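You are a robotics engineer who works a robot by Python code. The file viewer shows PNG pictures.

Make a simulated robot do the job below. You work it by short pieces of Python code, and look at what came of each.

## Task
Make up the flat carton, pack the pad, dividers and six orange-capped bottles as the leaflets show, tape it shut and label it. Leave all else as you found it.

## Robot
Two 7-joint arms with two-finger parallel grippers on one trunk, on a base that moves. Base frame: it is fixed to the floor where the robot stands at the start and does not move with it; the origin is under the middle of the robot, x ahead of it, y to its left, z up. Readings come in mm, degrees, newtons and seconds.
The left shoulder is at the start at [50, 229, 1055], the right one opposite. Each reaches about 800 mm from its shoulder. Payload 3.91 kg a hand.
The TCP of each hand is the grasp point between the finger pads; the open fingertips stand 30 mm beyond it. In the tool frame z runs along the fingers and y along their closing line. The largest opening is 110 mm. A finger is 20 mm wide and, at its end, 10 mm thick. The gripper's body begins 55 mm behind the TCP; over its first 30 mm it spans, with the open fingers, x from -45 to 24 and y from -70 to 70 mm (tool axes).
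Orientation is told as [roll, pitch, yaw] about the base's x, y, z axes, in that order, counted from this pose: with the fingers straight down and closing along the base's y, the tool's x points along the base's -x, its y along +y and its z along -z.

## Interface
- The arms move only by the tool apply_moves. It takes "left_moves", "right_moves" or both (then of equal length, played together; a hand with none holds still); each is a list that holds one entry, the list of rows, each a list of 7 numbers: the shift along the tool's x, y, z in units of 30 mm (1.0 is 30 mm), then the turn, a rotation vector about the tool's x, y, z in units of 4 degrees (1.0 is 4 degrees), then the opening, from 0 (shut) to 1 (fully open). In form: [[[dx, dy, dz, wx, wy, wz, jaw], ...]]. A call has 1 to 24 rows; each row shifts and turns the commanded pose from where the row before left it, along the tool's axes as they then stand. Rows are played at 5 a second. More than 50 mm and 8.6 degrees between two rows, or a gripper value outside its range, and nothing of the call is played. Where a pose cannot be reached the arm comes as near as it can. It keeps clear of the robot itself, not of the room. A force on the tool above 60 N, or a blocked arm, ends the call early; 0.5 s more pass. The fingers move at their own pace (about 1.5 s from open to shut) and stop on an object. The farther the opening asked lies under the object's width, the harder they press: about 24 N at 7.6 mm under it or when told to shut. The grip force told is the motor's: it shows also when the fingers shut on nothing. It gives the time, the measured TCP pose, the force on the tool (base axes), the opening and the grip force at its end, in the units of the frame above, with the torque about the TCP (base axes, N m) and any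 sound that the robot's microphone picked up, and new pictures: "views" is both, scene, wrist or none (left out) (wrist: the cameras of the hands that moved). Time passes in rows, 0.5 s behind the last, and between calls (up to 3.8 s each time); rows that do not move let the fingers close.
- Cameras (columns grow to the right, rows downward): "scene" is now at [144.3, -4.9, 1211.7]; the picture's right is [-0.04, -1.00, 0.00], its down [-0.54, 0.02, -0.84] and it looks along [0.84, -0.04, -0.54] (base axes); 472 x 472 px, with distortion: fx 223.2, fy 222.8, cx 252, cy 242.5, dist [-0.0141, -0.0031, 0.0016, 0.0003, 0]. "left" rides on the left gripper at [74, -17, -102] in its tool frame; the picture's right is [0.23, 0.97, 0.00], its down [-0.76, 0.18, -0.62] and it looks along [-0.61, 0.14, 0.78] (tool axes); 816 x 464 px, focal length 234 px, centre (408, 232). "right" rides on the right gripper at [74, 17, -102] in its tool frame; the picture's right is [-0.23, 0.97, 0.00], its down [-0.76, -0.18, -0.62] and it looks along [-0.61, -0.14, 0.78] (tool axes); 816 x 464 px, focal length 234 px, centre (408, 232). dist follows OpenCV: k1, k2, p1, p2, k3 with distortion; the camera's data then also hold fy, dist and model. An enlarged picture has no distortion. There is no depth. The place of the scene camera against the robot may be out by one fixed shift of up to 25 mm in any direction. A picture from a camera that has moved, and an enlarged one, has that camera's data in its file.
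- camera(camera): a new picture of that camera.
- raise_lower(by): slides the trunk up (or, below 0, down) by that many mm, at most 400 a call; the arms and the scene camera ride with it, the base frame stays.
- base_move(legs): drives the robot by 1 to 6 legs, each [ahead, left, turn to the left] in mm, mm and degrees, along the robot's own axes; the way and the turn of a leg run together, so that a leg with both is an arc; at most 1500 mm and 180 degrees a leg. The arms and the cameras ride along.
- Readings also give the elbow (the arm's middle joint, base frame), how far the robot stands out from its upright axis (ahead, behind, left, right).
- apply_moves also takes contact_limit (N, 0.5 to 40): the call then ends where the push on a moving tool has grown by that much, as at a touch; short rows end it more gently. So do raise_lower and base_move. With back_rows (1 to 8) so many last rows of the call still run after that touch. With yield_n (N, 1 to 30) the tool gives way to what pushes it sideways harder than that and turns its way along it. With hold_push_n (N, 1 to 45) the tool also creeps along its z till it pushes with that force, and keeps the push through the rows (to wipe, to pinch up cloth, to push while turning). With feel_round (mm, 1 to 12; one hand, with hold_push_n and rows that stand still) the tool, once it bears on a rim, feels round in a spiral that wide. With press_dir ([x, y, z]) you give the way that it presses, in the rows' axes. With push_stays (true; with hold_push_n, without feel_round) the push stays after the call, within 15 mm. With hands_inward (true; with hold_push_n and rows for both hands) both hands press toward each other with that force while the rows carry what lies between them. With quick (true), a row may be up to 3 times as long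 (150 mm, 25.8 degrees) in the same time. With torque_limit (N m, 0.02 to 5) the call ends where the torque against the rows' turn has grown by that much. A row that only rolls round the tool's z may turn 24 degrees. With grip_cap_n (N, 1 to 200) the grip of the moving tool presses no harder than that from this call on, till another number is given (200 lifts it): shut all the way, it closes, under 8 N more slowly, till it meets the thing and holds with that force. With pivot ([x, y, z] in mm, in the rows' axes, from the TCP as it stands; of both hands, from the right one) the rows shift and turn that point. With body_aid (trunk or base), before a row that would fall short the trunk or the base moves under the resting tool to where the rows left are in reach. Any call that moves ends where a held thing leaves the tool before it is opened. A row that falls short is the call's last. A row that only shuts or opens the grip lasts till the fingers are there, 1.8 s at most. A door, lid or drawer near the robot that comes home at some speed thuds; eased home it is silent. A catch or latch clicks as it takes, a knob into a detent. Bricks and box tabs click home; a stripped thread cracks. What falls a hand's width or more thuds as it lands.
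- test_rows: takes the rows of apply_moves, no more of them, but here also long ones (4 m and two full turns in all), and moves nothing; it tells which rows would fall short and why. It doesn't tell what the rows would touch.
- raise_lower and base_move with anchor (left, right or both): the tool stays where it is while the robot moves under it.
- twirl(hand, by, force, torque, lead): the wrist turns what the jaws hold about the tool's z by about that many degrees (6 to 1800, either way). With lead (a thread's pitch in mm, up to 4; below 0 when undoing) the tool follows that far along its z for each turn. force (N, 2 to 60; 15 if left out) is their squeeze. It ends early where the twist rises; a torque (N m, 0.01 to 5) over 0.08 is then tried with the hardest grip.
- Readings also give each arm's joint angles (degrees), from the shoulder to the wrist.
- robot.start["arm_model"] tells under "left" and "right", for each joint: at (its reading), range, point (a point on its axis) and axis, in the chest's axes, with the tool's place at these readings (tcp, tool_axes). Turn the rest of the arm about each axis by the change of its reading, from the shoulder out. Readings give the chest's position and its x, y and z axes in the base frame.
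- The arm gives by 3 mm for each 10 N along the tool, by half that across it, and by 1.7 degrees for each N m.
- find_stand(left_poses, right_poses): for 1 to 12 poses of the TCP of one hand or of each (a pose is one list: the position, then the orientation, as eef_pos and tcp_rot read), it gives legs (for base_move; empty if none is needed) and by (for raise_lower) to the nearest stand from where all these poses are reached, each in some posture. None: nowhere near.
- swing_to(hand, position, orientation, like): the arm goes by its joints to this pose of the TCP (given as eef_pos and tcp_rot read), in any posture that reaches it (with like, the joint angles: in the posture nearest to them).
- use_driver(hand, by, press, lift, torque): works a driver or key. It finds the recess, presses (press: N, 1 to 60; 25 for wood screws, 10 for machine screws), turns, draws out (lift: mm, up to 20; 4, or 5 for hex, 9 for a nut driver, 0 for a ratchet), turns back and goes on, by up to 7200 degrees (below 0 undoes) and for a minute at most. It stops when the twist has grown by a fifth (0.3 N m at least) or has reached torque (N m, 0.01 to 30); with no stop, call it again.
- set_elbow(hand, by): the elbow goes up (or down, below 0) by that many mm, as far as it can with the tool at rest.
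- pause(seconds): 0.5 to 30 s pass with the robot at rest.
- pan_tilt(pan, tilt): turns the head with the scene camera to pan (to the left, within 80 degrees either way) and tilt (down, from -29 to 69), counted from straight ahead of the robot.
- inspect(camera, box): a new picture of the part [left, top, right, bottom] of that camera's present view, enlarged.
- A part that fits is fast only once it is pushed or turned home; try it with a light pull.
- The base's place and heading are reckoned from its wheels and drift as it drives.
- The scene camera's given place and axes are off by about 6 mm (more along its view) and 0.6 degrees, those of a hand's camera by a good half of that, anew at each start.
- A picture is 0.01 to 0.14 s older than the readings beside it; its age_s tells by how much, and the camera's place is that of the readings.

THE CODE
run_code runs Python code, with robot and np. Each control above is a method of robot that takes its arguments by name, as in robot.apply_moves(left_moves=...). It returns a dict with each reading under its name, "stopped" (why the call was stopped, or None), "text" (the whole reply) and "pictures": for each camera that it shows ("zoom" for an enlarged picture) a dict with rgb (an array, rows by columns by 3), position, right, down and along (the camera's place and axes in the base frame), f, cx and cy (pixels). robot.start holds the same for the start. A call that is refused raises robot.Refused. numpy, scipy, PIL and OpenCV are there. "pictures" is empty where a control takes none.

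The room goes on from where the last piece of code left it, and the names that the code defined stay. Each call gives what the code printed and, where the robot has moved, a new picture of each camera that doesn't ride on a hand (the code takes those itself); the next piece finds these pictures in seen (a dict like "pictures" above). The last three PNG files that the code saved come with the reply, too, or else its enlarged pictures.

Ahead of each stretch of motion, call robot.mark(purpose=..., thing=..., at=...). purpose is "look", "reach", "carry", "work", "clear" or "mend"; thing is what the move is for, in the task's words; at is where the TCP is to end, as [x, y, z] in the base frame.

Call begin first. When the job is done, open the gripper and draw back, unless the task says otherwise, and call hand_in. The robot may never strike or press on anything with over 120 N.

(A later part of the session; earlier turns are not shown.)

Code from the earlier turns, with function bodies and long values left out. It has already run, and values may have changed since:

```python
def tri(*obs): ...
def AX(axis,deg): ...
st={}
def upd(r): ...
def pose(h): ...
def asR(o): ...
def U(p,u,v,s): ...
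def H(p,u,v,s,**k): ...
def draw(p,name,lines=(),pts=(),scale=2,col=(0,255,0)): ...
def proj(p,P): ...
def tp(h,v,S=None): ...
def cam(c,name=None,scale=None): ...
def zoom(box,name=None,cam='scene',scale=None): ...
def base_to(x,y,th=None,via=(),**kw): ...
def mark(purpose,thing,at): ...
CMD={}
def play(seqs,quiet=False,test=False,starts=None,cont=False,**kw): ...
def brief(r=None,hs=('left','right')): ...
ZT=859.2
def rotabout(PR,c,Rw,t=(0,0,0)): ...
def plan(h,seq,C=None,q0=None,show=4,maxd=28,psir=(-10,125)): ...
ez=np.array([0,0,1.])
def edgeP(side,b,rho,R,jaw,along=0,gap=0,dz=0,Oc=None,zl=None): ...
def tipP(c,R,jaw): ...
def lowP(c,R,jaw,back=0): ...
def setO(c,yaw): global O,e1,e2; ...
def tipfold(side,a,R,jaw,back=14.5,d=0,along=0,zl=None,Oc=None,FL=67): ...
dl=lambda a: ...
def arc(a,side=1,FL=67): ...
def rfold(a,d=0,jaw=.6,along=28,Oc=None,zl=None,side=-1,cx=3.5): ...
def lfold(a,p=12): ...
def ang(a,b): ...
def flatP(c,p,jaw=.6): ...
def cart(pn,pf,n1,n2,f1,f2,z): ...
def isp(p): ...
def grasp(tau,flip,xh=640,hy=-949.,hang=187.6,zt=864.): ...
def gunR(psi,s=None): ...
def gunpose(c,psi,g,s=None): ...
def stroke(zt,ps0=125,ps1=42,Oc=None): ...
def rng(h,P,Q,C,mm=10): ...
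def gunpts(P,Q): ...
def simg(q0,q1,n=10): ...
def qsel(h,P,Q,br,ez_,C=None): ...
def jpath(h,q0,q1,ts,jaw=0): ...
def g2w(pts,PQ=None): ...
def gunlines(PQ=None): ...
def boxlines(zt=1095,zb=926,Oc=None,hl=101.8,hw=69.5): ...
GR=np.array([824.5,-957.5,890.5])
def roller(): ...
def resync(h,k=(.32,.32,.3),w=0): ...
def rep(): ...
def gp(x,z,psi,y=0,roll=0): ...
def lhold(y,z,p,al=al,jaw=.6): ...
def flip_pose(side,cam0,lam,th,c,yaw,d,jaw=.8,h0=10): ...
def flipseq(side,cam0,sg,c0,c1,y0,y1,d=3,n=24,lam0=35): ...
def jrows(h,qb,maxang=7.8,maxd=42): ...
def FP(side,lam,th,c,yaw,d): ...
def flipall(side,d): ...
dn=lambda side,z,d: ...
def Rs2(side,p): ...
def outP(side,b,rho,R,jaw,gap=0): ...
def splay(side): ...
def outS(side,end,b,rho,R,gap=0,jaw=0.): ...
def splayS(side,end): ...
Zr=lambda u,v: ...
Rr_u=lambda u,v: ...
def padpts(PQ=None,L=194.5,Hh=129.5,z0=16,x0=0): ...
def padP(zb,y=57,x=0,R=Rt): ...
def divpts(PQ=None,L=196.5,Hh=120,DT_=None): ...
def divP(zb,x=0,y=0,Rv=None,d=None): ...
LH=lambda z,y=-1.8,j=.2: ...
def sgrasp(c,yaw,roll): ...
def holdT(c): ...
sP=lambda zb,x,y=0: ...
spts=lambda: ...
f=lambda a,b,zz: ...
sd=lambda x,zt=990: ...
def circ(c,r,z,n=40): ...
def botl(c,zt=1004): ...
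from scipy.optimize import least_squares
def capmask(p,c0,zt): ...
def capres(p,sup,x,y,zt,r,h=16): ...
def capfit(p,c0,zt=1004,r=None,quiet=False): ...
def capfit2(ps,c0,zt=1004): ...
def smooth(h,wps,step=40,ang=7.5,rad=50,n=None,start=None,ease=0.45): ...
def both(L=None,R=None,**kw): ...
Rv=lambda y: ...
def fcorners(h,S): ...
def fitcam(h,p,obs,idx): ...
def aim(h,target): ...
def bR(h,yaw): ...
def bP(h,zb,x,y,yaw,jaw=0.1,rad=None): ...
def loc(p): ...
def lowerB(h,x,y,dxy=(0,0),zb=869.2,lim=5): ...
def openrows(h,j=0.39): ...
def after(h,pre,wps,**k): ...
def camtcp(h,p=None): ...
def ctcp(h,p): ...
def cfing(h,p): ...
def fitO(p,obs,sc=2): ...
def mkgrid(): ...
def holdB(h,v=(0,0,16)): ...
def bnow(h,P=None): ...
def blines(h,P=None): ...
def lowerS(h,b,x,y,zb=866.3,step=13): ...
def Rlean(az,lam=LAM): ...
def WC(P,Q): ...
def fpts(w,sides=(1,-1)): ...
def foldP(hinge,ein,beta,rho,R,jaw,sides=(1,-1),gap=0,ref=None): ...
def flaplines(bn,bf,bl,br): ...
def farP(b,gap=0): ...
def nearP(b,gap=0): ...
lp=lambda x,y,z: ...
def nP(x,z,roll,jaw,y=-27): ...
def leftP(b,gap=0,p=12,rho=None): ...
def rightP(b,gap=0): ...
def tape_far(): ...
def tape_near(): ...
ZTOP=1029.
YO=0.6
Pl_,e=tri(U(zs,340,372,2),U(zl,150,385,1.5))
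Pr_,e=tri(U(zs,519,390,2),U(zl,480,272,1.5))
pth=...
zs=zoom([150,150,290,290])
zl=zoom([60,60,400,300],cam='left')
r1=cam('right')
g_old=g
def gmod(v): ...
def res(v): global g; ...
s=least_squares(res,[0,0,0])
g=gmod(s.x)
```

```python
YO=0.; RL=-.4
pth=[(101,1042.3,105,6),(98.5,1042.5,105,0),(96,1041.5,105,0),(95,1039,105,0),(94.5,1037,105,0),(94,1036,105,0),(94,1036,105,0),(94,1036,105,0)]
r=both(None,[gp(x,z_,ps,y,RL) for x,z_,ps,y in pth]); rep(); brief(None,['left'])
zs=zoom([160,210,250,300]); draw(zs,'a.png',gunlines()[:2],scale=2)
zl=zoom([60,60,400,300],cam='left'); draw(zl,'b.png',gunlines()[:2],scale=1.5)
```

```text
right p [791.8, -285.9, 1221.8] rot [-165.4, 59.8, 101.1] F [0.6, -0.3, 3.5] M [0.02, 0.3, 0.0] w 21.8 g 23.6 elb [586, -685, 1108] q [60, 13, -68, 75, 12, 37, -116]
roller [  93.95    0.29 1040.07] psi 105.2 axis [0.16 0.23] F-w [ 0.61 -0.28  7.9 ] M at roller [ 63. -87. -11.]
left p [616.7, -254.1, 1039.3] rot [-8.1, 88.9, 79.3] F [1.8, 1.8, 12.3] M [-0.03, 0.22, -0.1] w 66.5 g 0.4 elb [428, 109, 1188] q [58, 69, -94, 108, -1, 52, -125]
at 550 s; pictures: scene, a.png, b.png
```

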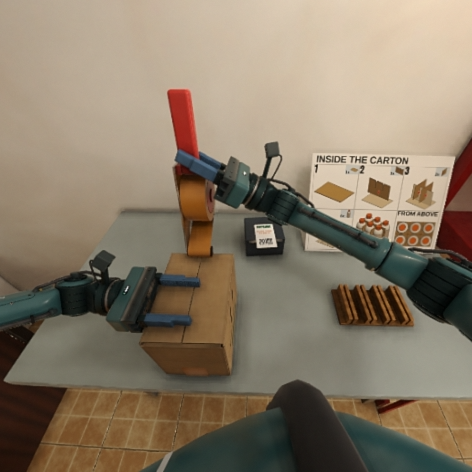

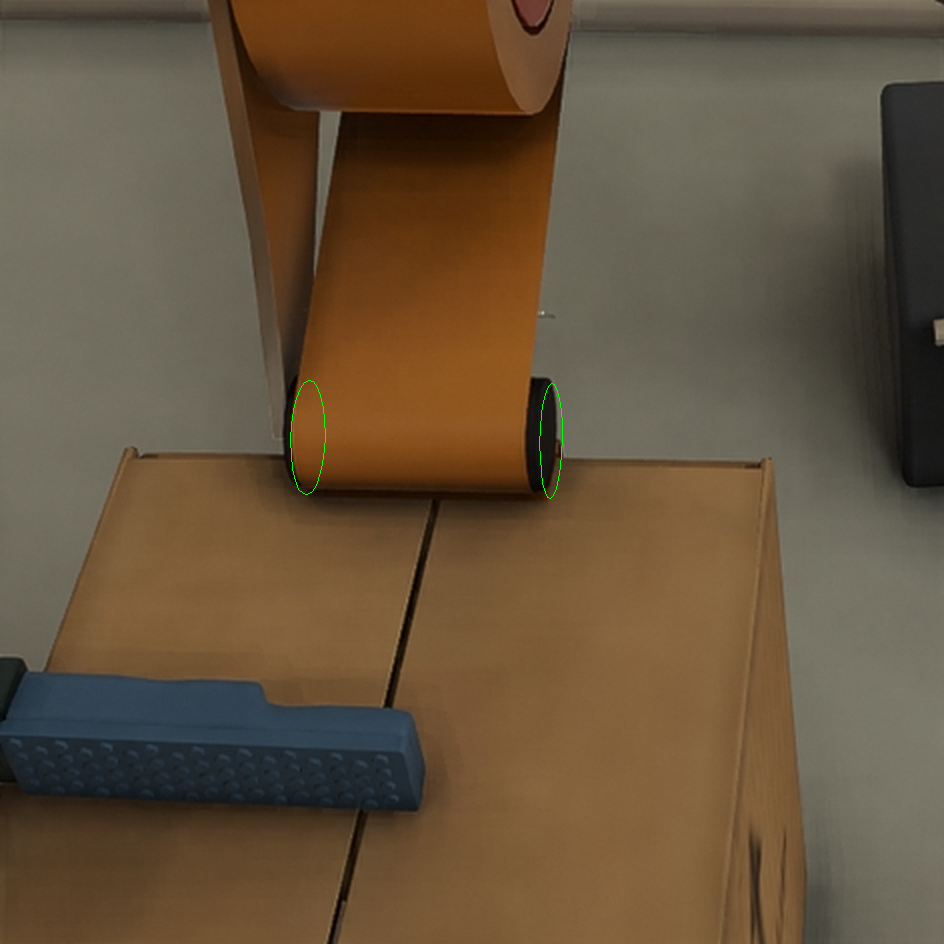

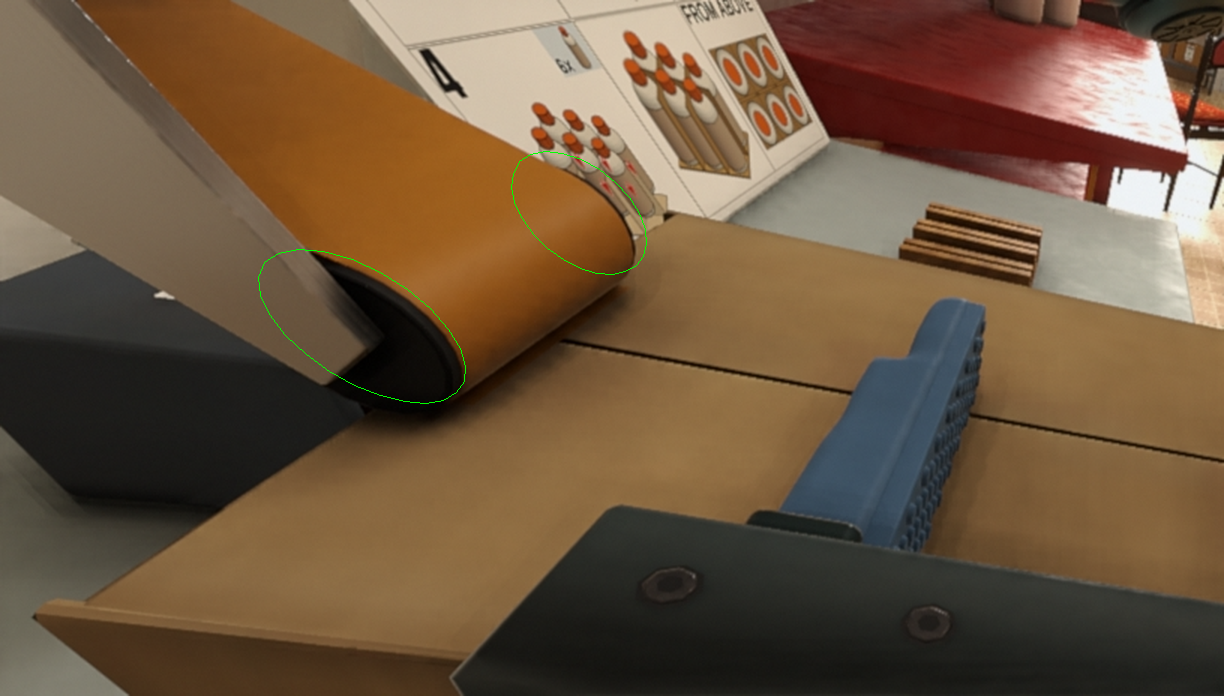

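```python
mark('work','tape',gp(-113,ZTOP-48,44)[0])
YO=-0.8; RL=.1
pth=[(90,1036,105),(84,1036,104.5),(76,1036,104),(68,1036,103),(60,1036,102),(52,1036,101),(48,1036,100.5),(48,1036,100.5)]
r=both(None,[gp(x,z_,ps,YO,RL) for x,z_,ps in pth]); rep(); brief(None,['left'])
zs=zoom([160,220,250,310]); draw(zs,'a.png',gunlines()[:2],scale=2)
zl=zoom([60,60,400,300],cam='left'); draw(zl,'b.png',gunlines()[:2],scale=1.5)
```

```text
> heard: rip
right p [731.8, -286.0, 1225.0] rot [-174.6, 60.2, 93.1] F [0.5, -0.2, 3.2] M [-0.01, 0.26, -0.03] w 21.8 g 23.9 elb [572, -707, 1086] q [54, 17, -65, 90, 9, 30, -122]
roller [  48.76   -0.65 1039.21] psi 100.6 axis [ 0.12 -0.08] F-w [ 0.51 -0.18  7.6 ] M at roller [ 14. -36. -33.]
left p [616.7, -254.1, 1039.3] rot [-8.3, 88.9, 79.2] F [0.6, 1.4, 12.9] M [-0.06, 0.2, -0.08] w 66.5 g 1.1 elb [428, 109, 1188] q [58, 69, -94, 108, -1, 52, -125]
at 552 s; pictures: scene, a.png, b.png
```

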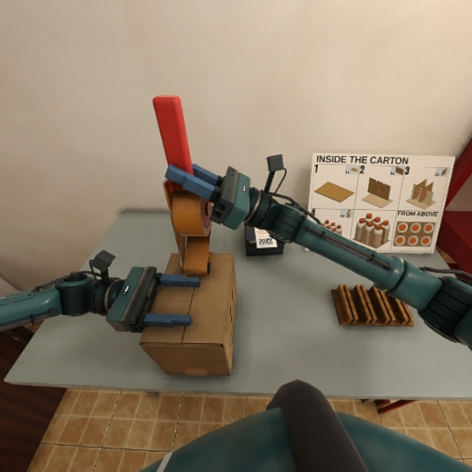

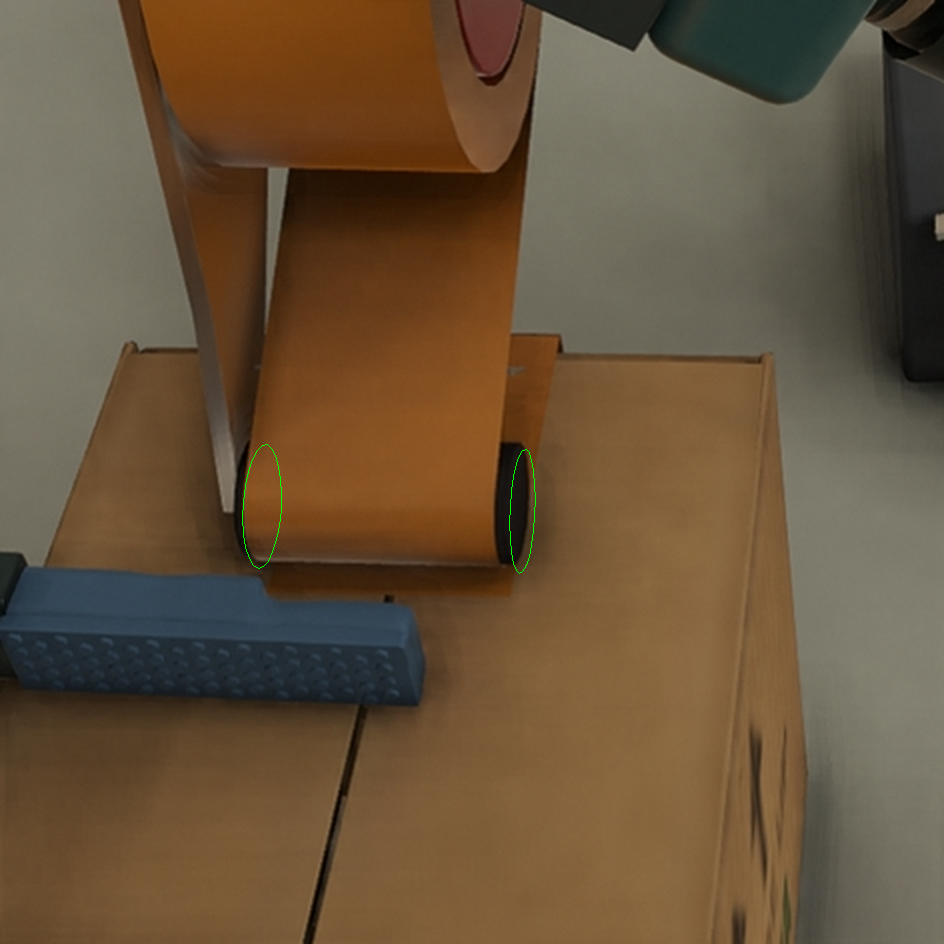

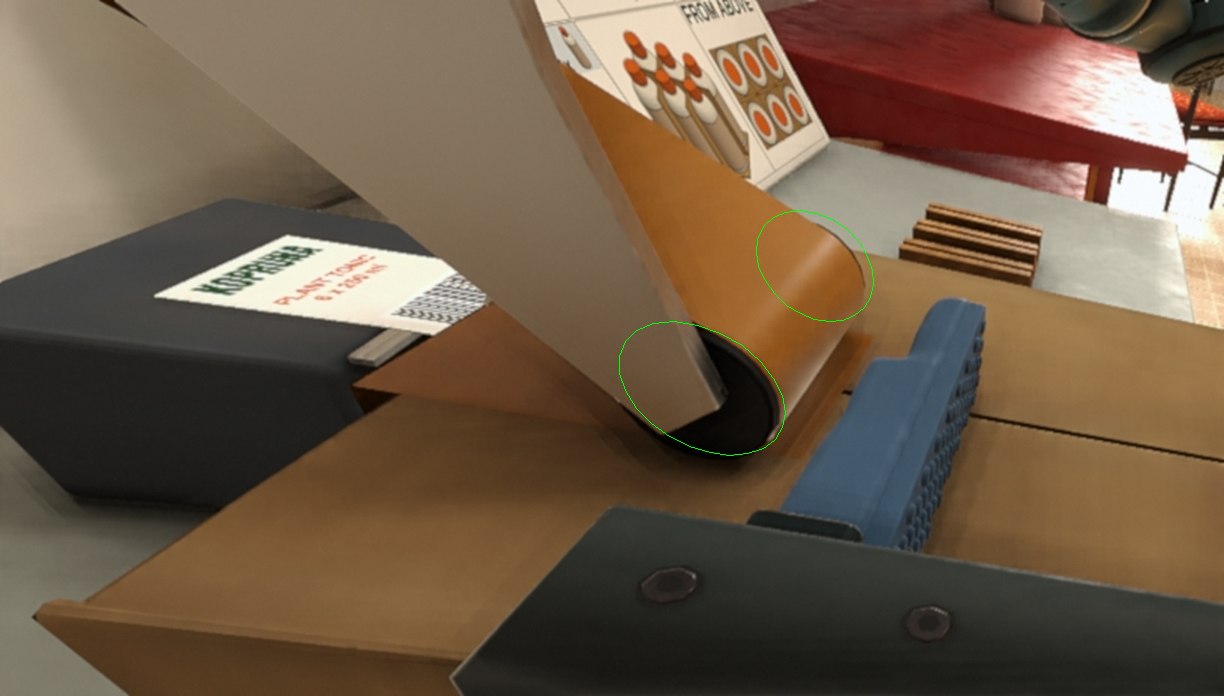

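```python
def lhold(y,z,p,al=-24,jaw=.6): return flatP(lp(al,y,z),p,jaw)
print(loc(CMD['left'][0]+CMD['left'][1]@[-10,0,30]),loc(tp('left',(-10,0,30))))
sl=[lhold(-11,1030,2),lhold(-6,1035,4),lhold(18,1036,7),lhold(40,1035,10),lhold(43,1030,10),lhold(43,1026.5,10),lhold(43,1024.5,10)]
sr=[gp(48,1036,100.5,YO,RL)]*4+[gp(x,1036,ps,YO,RL) for x,ps in((44,100),(35,99),(24,98),(13,97),(4,96),(0,96),(0,96))]
r=both(sl,sr); rep(); print(loc(tp('left',(-10,0,30))))
zs=zoom([150,230,260,340]); draw(zs,'a.png',gunlines()[:2],scale=2)
zl=zoom([110,90,510,318],cam='left'); draw(zl,'b.png',gunlines()[:2],scale=1.5)
def tape_near(): return [gp(x,ZTOP+dz,ps) for x,dz,ps in((0,12,96),(-32,12,93),(-60,12,88),(-90,12,80),(-106,8,70),(-113,-5,58),(-114,-20,46),(-114,-50,43),(-114,-50,52),(-114,-50,63),(-130,-30,63),(-130,40,63))]
_=plan('right',tape_near(),C=[115,-320,1258,0],show=2)
```

```text
[ -24.   -11.  1024.5] [ -23.91  -11.83 1028.73]
  > heard: rip
left p [618.1, -202.6, 1041.8] rot [-0.8, 81.1, 87.0] F [-0.7, 0.9, 14.5] M [-0.4, 0.18, -0.02] w 66.1 g 0.1 elb [400, 120, 1219] q [62, 77, -94, 108, -9, 56, -117]
right p [669.1, -284.3, 1226.6] rot [175.8, 60.4, 84.5] F [1.1, 0.4, 4.9] M [-0.06, 0.19, 0.05] w 21.8 g 24.7 elb [552, -720, 1072] q [50, 20, -66, 102, 8, 24, -129]
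roller [   1.63   -1.25 1037.81] psi 95.9 axis [-0.13  0.07] F-w [1.09 0.43 9.3 ] M at roller [-165.   52.   72.]
[ -23.96   41.4  1027.28]
0 [ 668. -283. 1230.] q [  55   16  -51   69  -12   52 -103] m 38 elb [ 421. -617. 1095.] wr [ 666. -448. 1136.]
2 [ 581. -280. 1232.] q [  46   22  -49   91  -16   44 -107] m 45 elb [ 386. -652. 1066.] wr [ 593. -446. 1139.]
4 [ 476. -277. 1219.] q [  38   27  -49  109  -26   42 -118] m 34 elb [ 349. -676. 1042.] wr [ 515. -444. 1136.]
6 [ 399. -275. 1152.] q [  29   29  -52  115  -38   50 -138] m 28 elb [ 310. -687. 1021.] wr [ 468. -442. 1094.]
8 [ 415. -275. 1135.] q [  25   27  -49  111  -39   53 -136] m 33 elb [ 297. -675. 1007.] wr [ 477. -442. 1069.]
10 [ 431. -276. 1173.] q [  27   27  -48  113  -35   47 -124] m 30 elb [ 308. -675. 1012.] wr [ 479. -443. 1096.]
11 [ 431. -276. 1243.] q [  37   28  -48  119  -33   38 -116] m 25 elb [ 345. -682. 1043.] wr [ 479. -443. 1166.]
min margin 25
at 554 s; pictures: scene, a.png, b.png
```

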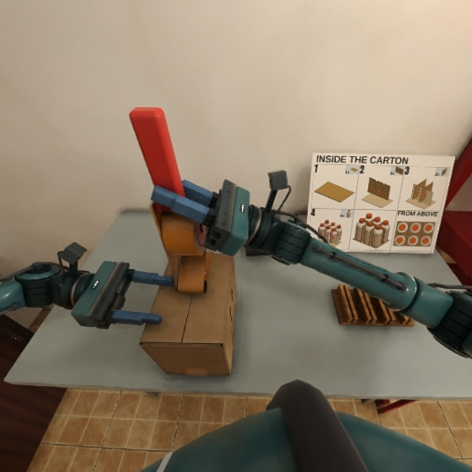

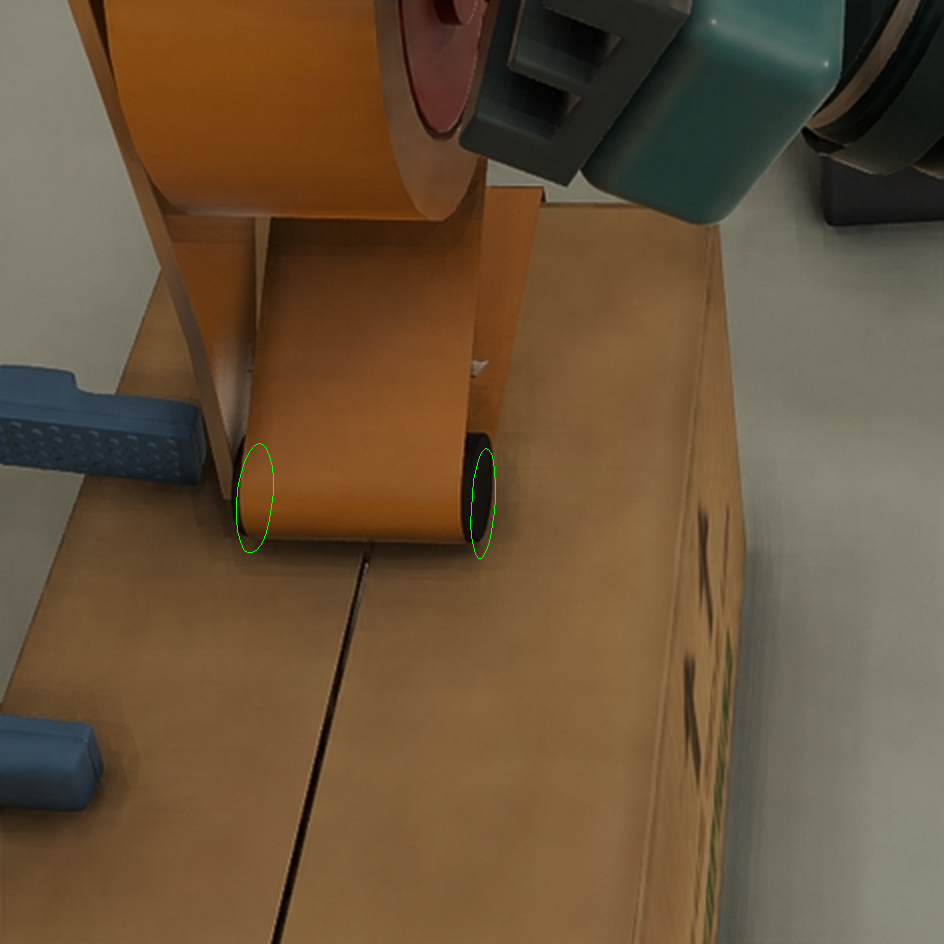

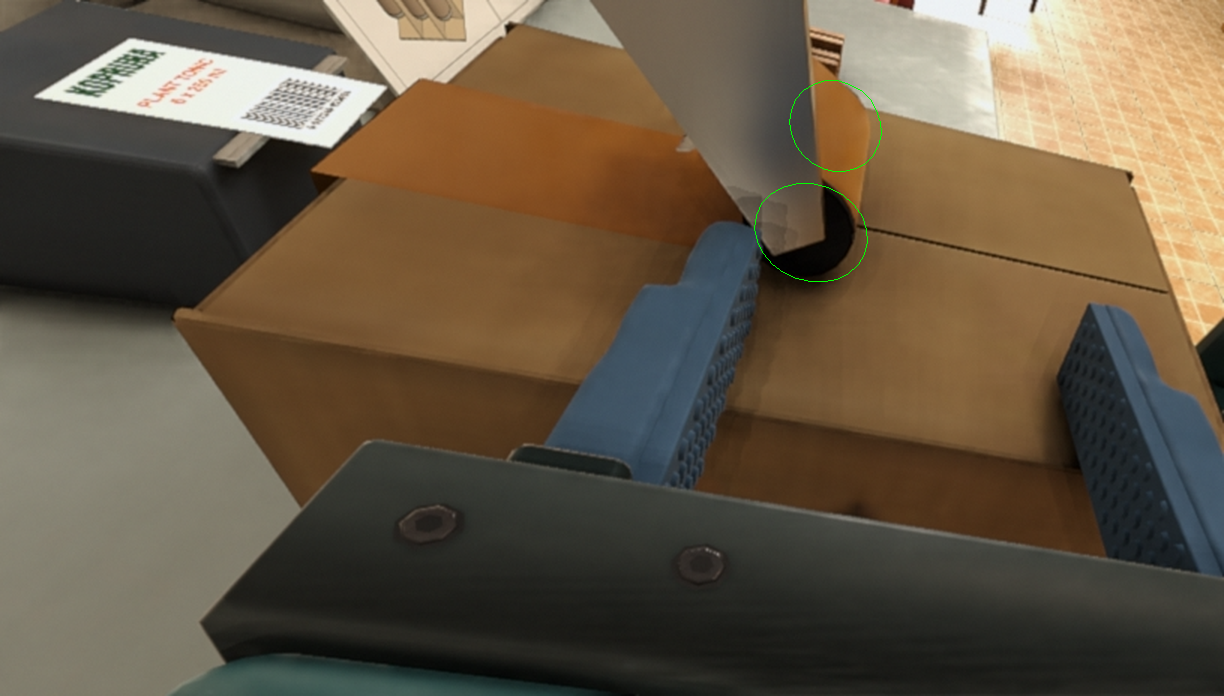

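```python
r=base_to(115,-320,0,anchor='both'); rep(); print(loc(tp('left',(-10,0,30))))
zs=zoom([170,200,280,310]); draw(zs,'a.png',gunlines()[:2]+boxlines(ZTOP,ZT),scale=2)
zl=zoom([110,90,560,340],cam='left'); draw(zl,'b.png',gunlines()[:2]+boxlines(ZTOP,ZT)[:1],scale=1.5)
```

```text
left p [620.5, -204.6, 1043.7] rot [-0.9, 81.0, 86.7] F [0.0, 0.9, 11.4] M [-0.32, 0.14, -0.02] w 66.1 g 0.1 elb [386, 116, 1181] q [70, 47, -93, 77, -8, 58, -108]
right p [671.8, -286.4, 1227.5] rot [176.6, 60.3, 85.2] F [0.0, 0.3, 3.4] M [0.06, 0.34, -0.04] w 21.8 g 23.8 elb [438, -641, 1130] q [63, 20, -66, 68, 8, 52, -114]
base [119.2, -322.4, -0.2] chest [116.9, -322.7, 1259.9]
roller [   3.11   -2.87 1038.92] psi 96.3 axis [-0.13 -0.05] F-w [-0.01  0.3   7.8 ] M at roller [-13.  33. -31.]
[ -21.6    39.5  1029.13]
at 558 s; pictures: scene, a.png, b.png
```

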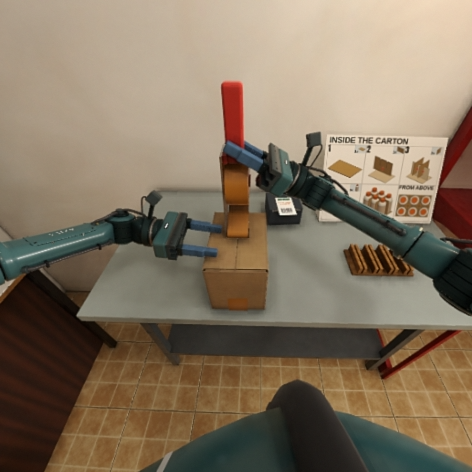

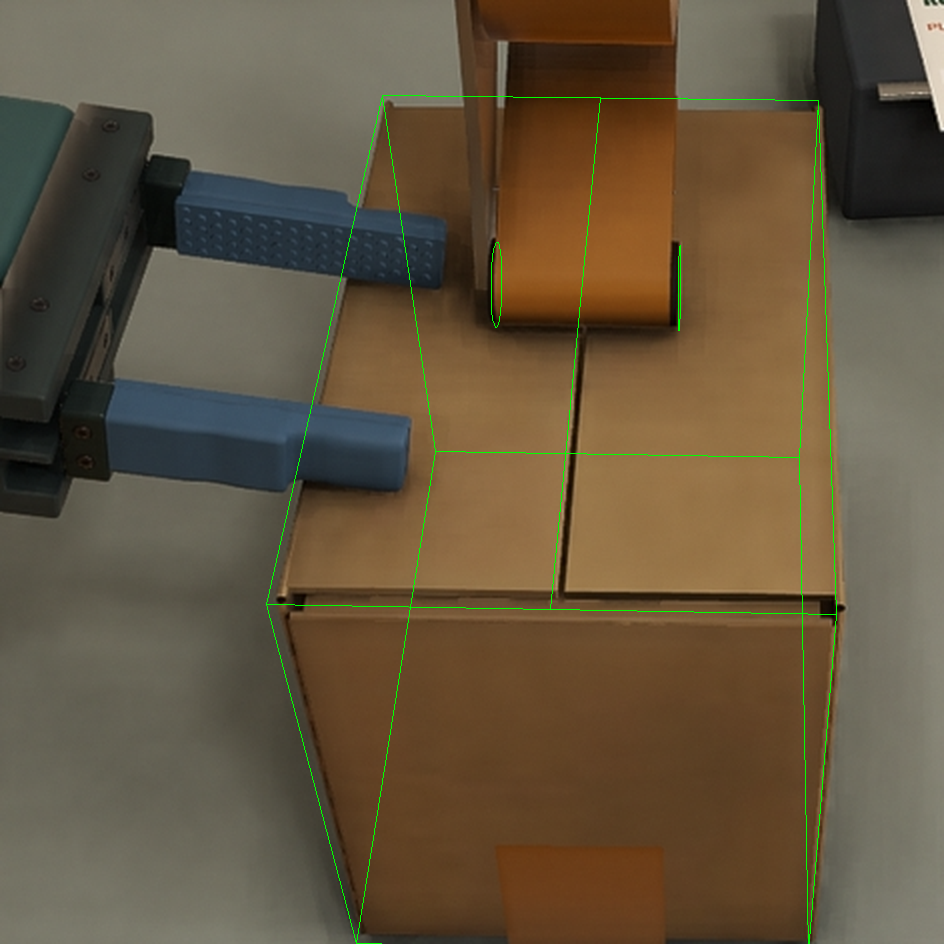

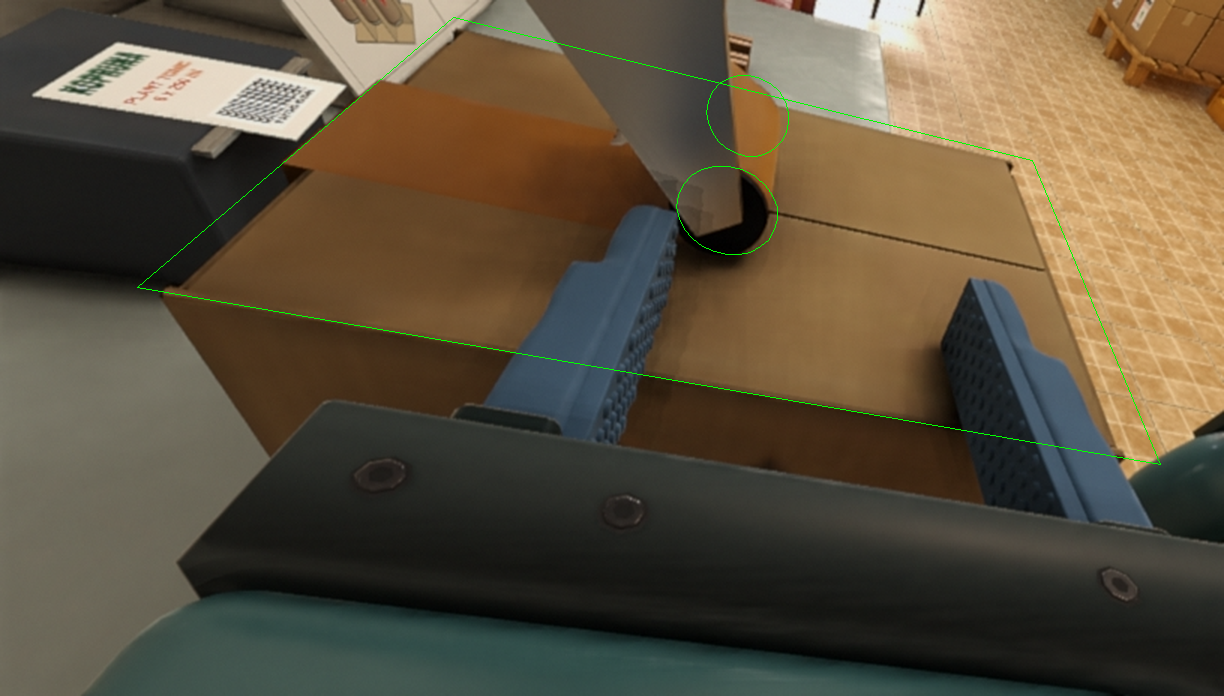

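```python
v=fitO(zs,[((281,599),(-100.5,68.5,1028)),((843,607),(-100.5,-68.5,1028)),((389,103),(100.5,68.5,1028)),((815,108),(100.5,-68.5,1028))])
print('seam',H(zs,562,596,2,z=1028.5),H(zs,582,340,2,z=1028),'near wall top',H(zs,290,616,2,z=1024),H(zs,834,622,2,z=1024))
r=upd(robot.pause(seconds=0.5)); brief(r); rep()
```

```text
fit [ 639.81 -274.3    -1.39] [-1.7 -0.2 -1.2  0.7  1.1  0.5  1.7 -0.9]
seam [ 542.53 -272.18 1028.5 ] [ 632.58 -273.93 1028.  ] near wall top [ 540.51 -205.09 1024.  ] [ 537.32 -338.91 1024.  ]
left p [621.3, -203.4, 1042.5] rot [-0.5, 81.2, 87.3] F [0.2, -0.5, 3.4] M [-0.03, 0.07, -0.01] w 66.1 g 0.0 elb [382, 119, 1180] q [69, 47, -93, 77, -8, 59, -108]
right p [672.7, -286.4, 1227.4] rot [177.3, 60.4, 85.7] F [0.4, 0.2, 0.0] M [0.01, 0.17, -0.01] w 21.8 g 24.2 elb [436, -642, 1128] q [63, 20, -66, 68, 8, 52, -114]
roller [   2.87   -3.05 1038.99] psi 96.6 axis [-0.24  0.03] F-w [0.39 0.21 4.4 ] M at roller [-7. 34.  0.]
at 559 s; pictures: scene
```

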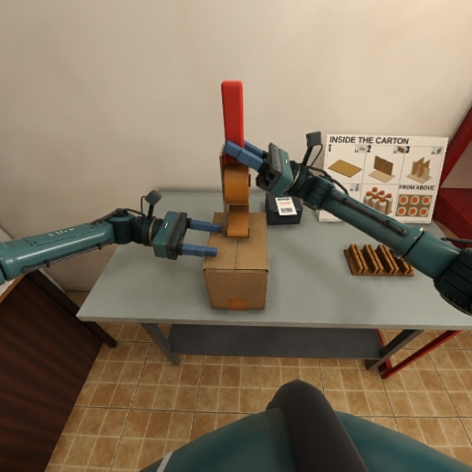

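```python
setO((640.2,-274.4),-1.4); rep()
CMD['right']=gp(2.3,1037.6,96.6,-1.5,.05)[:2]
pm,Rm=pose('left'); CMD['left']=(pm-ez*.7,Rm)
YO=-0.8; RL=0
sl=[(pm-ez*min(4.2,.7+1.8*(i+1)),Rm,.6) for i in range(3)]
pth=[(2.3,1036.5,96.6),(1,1036,96.5),(-6,1036,96),(-17,1036,95),(-28,1036.1,94),(-39,1036.2,92.5),(-50,1036.3,91),(-61,1036.4,89),(-71,1036.5,87),(-80,1036.5,85),(-87,1036.5,83.5),(-91,1036.5,82.5),(-91,1036.5,82.5)]
r=both(sl,[gp(x,z_,ps,YO,RL) for x,z_,ps in pth]); rep(); print(loc(tp('left',(-10,0,30))))
zs=zoom([180,210,290,320]); draw(zs,'a.png',gunlines()[:2]+boxlines(ZTOP,ZT)[:1],scale=2)
zl=zoom([200,90,600,320],cam='left'); draw(zl,'b.png',gunlines()[:2]+boxlines(ZTOP,ZT)[:1],scale=1.5)
```

```text
roller [   2.31   -1.49 1038.99] psi 96.6 axis [-0.64  0.03] F-w [0.39 0.21 4.4 ] M at roller [-7. 34.  0.]
  > heard: rip, rip
left p [621.1, -203.8, 1042.3] rot [-0.9, 81.4, 86.7] F [-0.1, 1.4, 7.1] M [-0.2, 0.09, 0.02] w 66.1 g 0.1 elb [380, 117, 1178] q [69, 47, -92, 77, -8, 59, -109]
right p [533.5, -280.8, 1228.3] rot [150.2, 56.9, 62.3] F [-0.9, 0.5, 3.0] M [-0.03, 0.14, 0.01] w 21.8 g 23.9 elb [392, -695, 1096] q [52, 31, -63, 101, 2, 39, -129]
roller [ -89.1    -0.04 1038.2 ] psi 82.2 axis [-0.78  0.08] F-w [-0.91  0.48  7.4 ] M at roller [-123.  -44.   -6.]
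[ -21.28   41.95 1027.93]
at 561 s; pictures: scene, a.png, b.png
```

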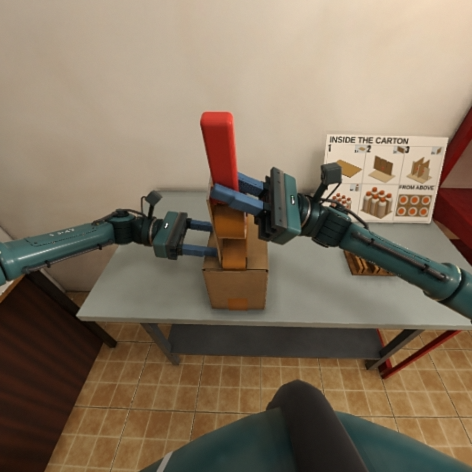

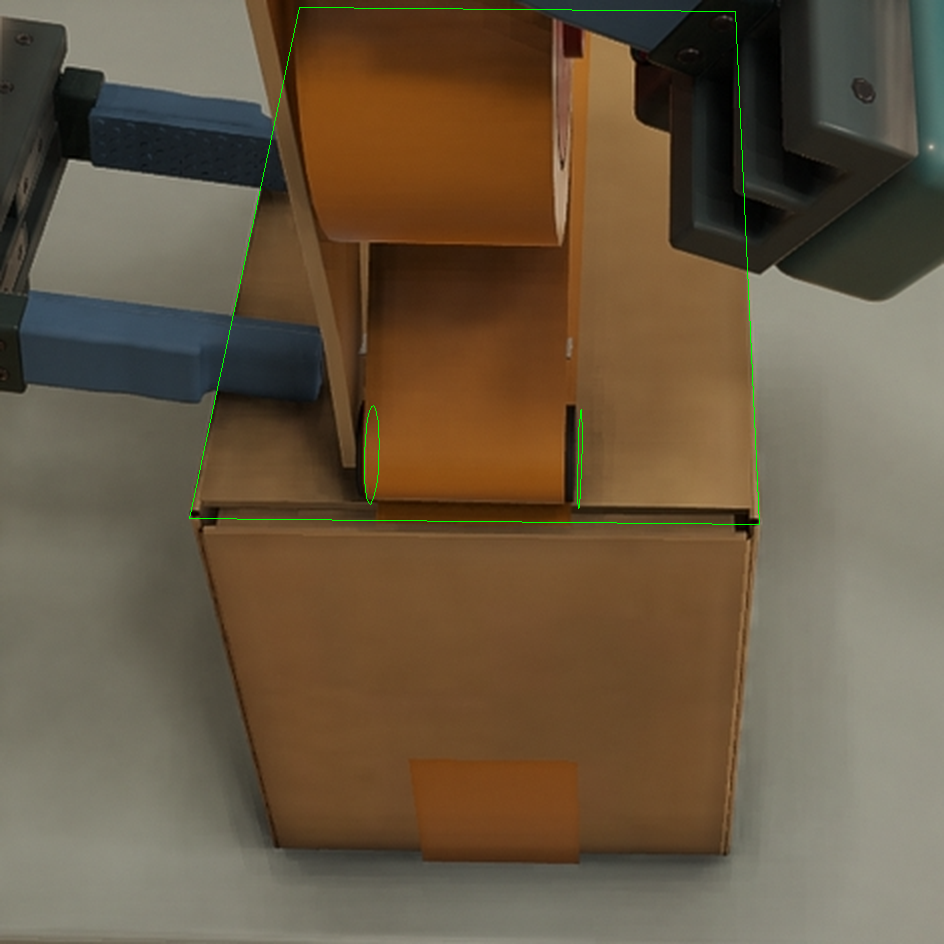

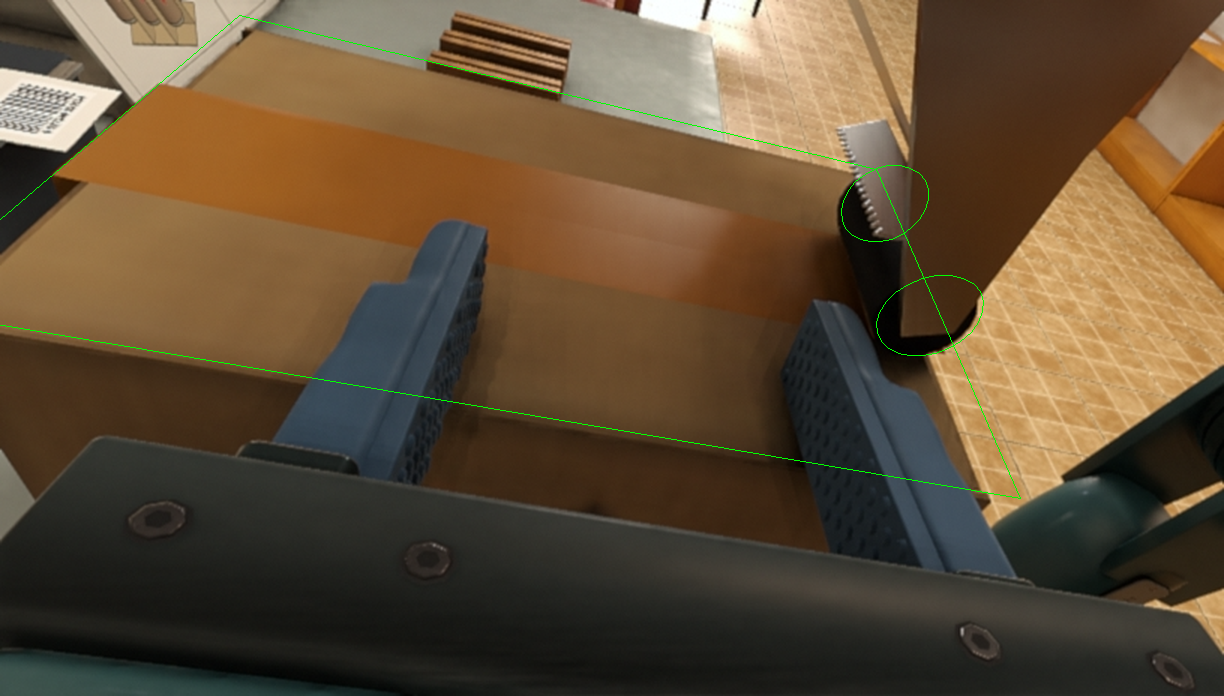

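```python
def gq(x,z,ps,y=-1.2,roll=0,yaw=.6):
    p,R,j=gp(x,z,ps,y,roll); c=lp(x,y,z); p,R=rotabout((p,R),c,AX(ez,yaw)); return (p,R,0.)
pl_,Rl_=CMD['left']
sl=[(pl_-ez*1.3,Rl_,.6),(pl_-ez*2.5,Rl_,.6)]
pth=[(-94,1036.5,81.5),(-98,1036.4,79.5),(-101.5,1036,77),(-105,1034.3,74.5),(-107.8,1031.7,71.5),(-109.5,1028.3,67.5),(-110,1024,63),(-110,1020,58),(-110,1016,53),(-110,1013,49),(-110,1013,49),(-110,1013,49)]
r=both(sl,[gq(*p) for p in pth]); rep()
zs=zoom([180,220,290,330]); draw(zs,'a.png',gunlines()[:2]+boxlines(ZTOP,ZT)[:1],scale=2)
zl=zoom([400,110,640,290],cam='left'); draw(zl,'b.png',gunlines()[:2]+gunlines()[4:]+boxlines(ZTOP,ZT)[:1],scale=1.5)
```

```text
left p [621.5, -204.8, 1042.1] rot [-0.9, 81.7, 86.8] F [-0.7, 0.3, 9.8] M [-0.27, 0.12, -0.01] w 66.1 g 0.0 elb [385, 116, 1176] q [69, 46, -92, 76, -8, 59, -109]
right p [409.7, -278.5, 1161.2] rot [113.7, 35.4, 36.1] F [-3.2, -0.4, -4.6] M [0.0, 0.67, 0.0] w 21.9 g 23.8 elb [356, -720, 1071] q [44, 36, -68, 114, -16, 43, -153]
roller [-113.57    0.13 1010.23] psi 49.7 axis [0.2  0.01] F-w [-3.19 -0.48 -0.2 ] M at roller [129. -75.  24.]
at 564 s; pictures: scene, a.png, b.png
```

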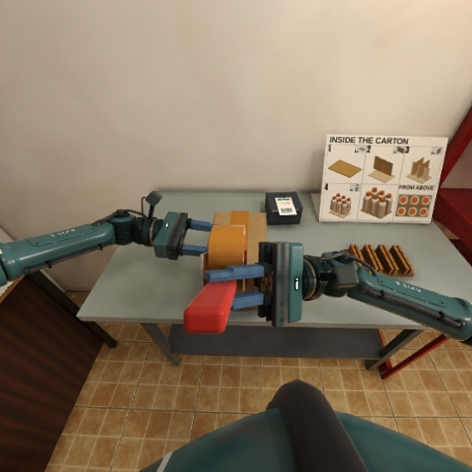

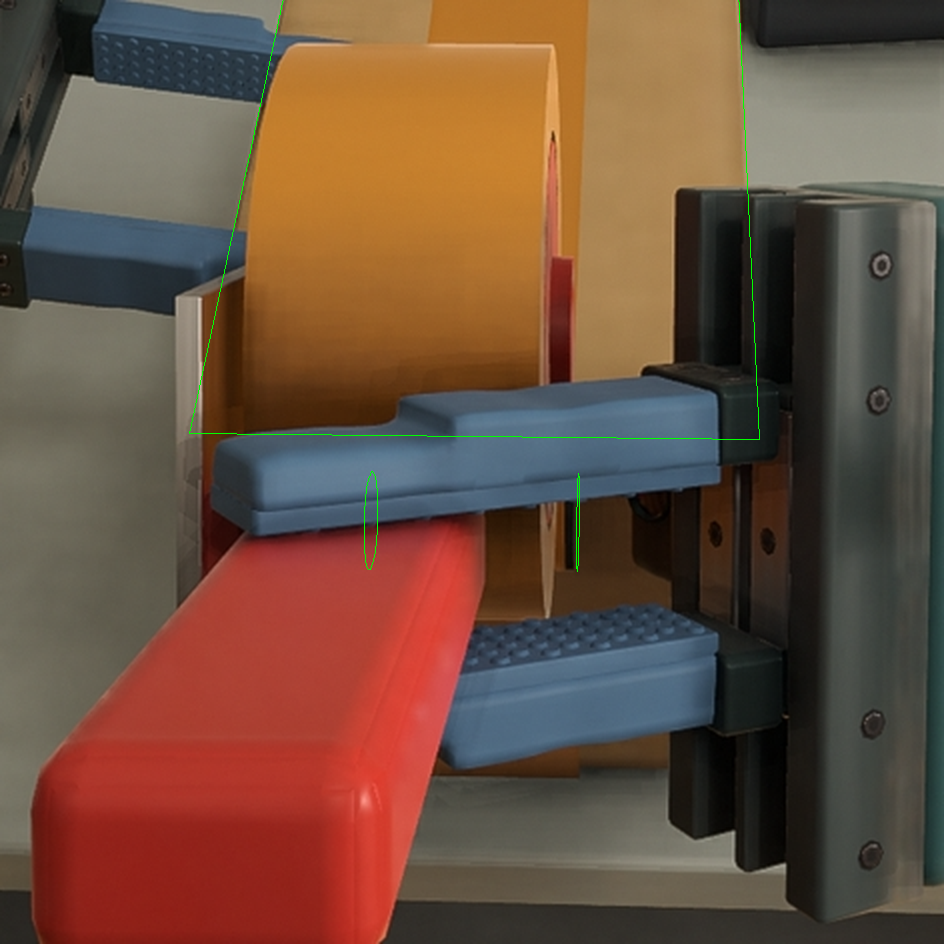

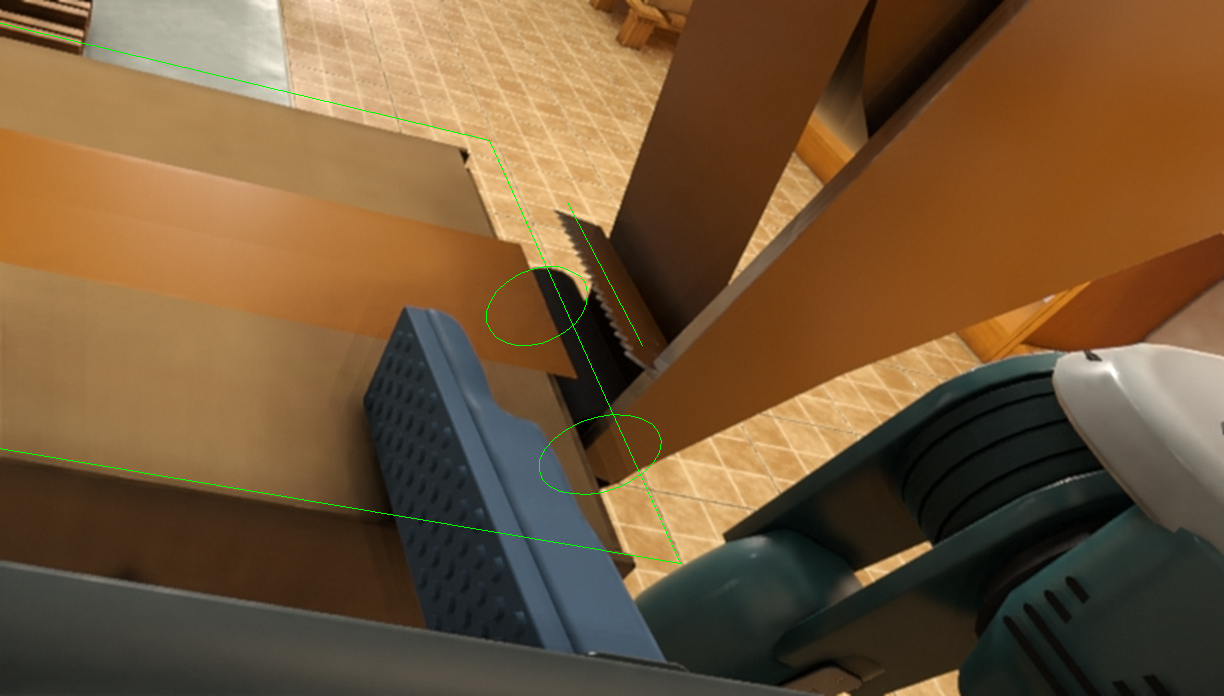

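```python
pth=[(-108.6,1012.5,46),(-108.2,1010,44),(-108.2,1004,43.5),(-108.2,997,43.5),(-108.2,990,43.5),(-108.2,984,43.5),(-108.2,980.5,43.5),(-108.2,980.5,43.5),(-108.2,980.5,43.5)]
SR=[gq(*p) for p in pth]
_=play({'right':SR},cont=True,test=True)
r=both(None,SR); rep()
F=np.array(st['right_contact_force'])
if -8<F[0]<-2.5 and st['right_width']<23:
    pth=[(-108.2,980.5,47),(-108.2,980.5,51),(-108.2,980.5,54.5),(-108.6,980.5,57.5),(-109.5,980.5,60.5),(-110.5,980.5,63),(-110.5,980.5,63),(-110.5,980.5,63)]
    r=both(None,[gq(*p) for p in pth]); rep(); brief(None,['left'])
zs=zoom([180,220,290,330]); draw(zs,'a.png',gunlines()[:2]+boxlines(ZTOP,ZT)[:1],scale=2)
zl=zoom([400,110,640,290],cam='left'); draw(zl,'b.png',gunlines()[:2]+gunlines()[4:]+boxlines(ZTOP,ZT)[:1],scale=1.5)
```

```text
every row is in reach
  > heard: rip
right p [396.4, -279.0, 1117.2] rot [109.8, 31.3, 33.8] F [-4.6, -0.6, -4.3] M [-0.06, 0.77, 0.0] w 21.9 g 24.7 elb [329, -712, 1048] q [36, 34, -65, 112, -26, 49, -155]
roller [-113.55   -1.52  977.48] psi 44.4 axis [0.04 0.22] F-w [-4.58 -0.71  0.1 ] M at roller [  90. -109.   51.]
  > heard: snap
right p [447.8, -278.7, 1156.1] rot [126.3, 46.2, 44.0] F [-4.5, -0.6, -3.6] M [0.0, 0.89, -0.04] w 22.4 g 23.6 elb [343, -701, 1051] q [38, 32, -61, 108, -16, 46, -141]
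roller [-116.55    0.32  980.87] psi 64.0 axis [-0.19 -0.03] F-w [-4.48 -0.71  0.8 ] M at roller [165. -38. -28.]
left p [621.3, -204.8, 1042.2] rot [-0.9, 81.7, 86.8] F [0.3, 0.8, 9.6] M [-0.31, 0.19, 0.01] w 66.1 g 0.3 elb [385, 116, 1176] q [69, 46, -92, 76, -8, 59, -109]
at 568 s; pictures: scene, a.png, b.png
```

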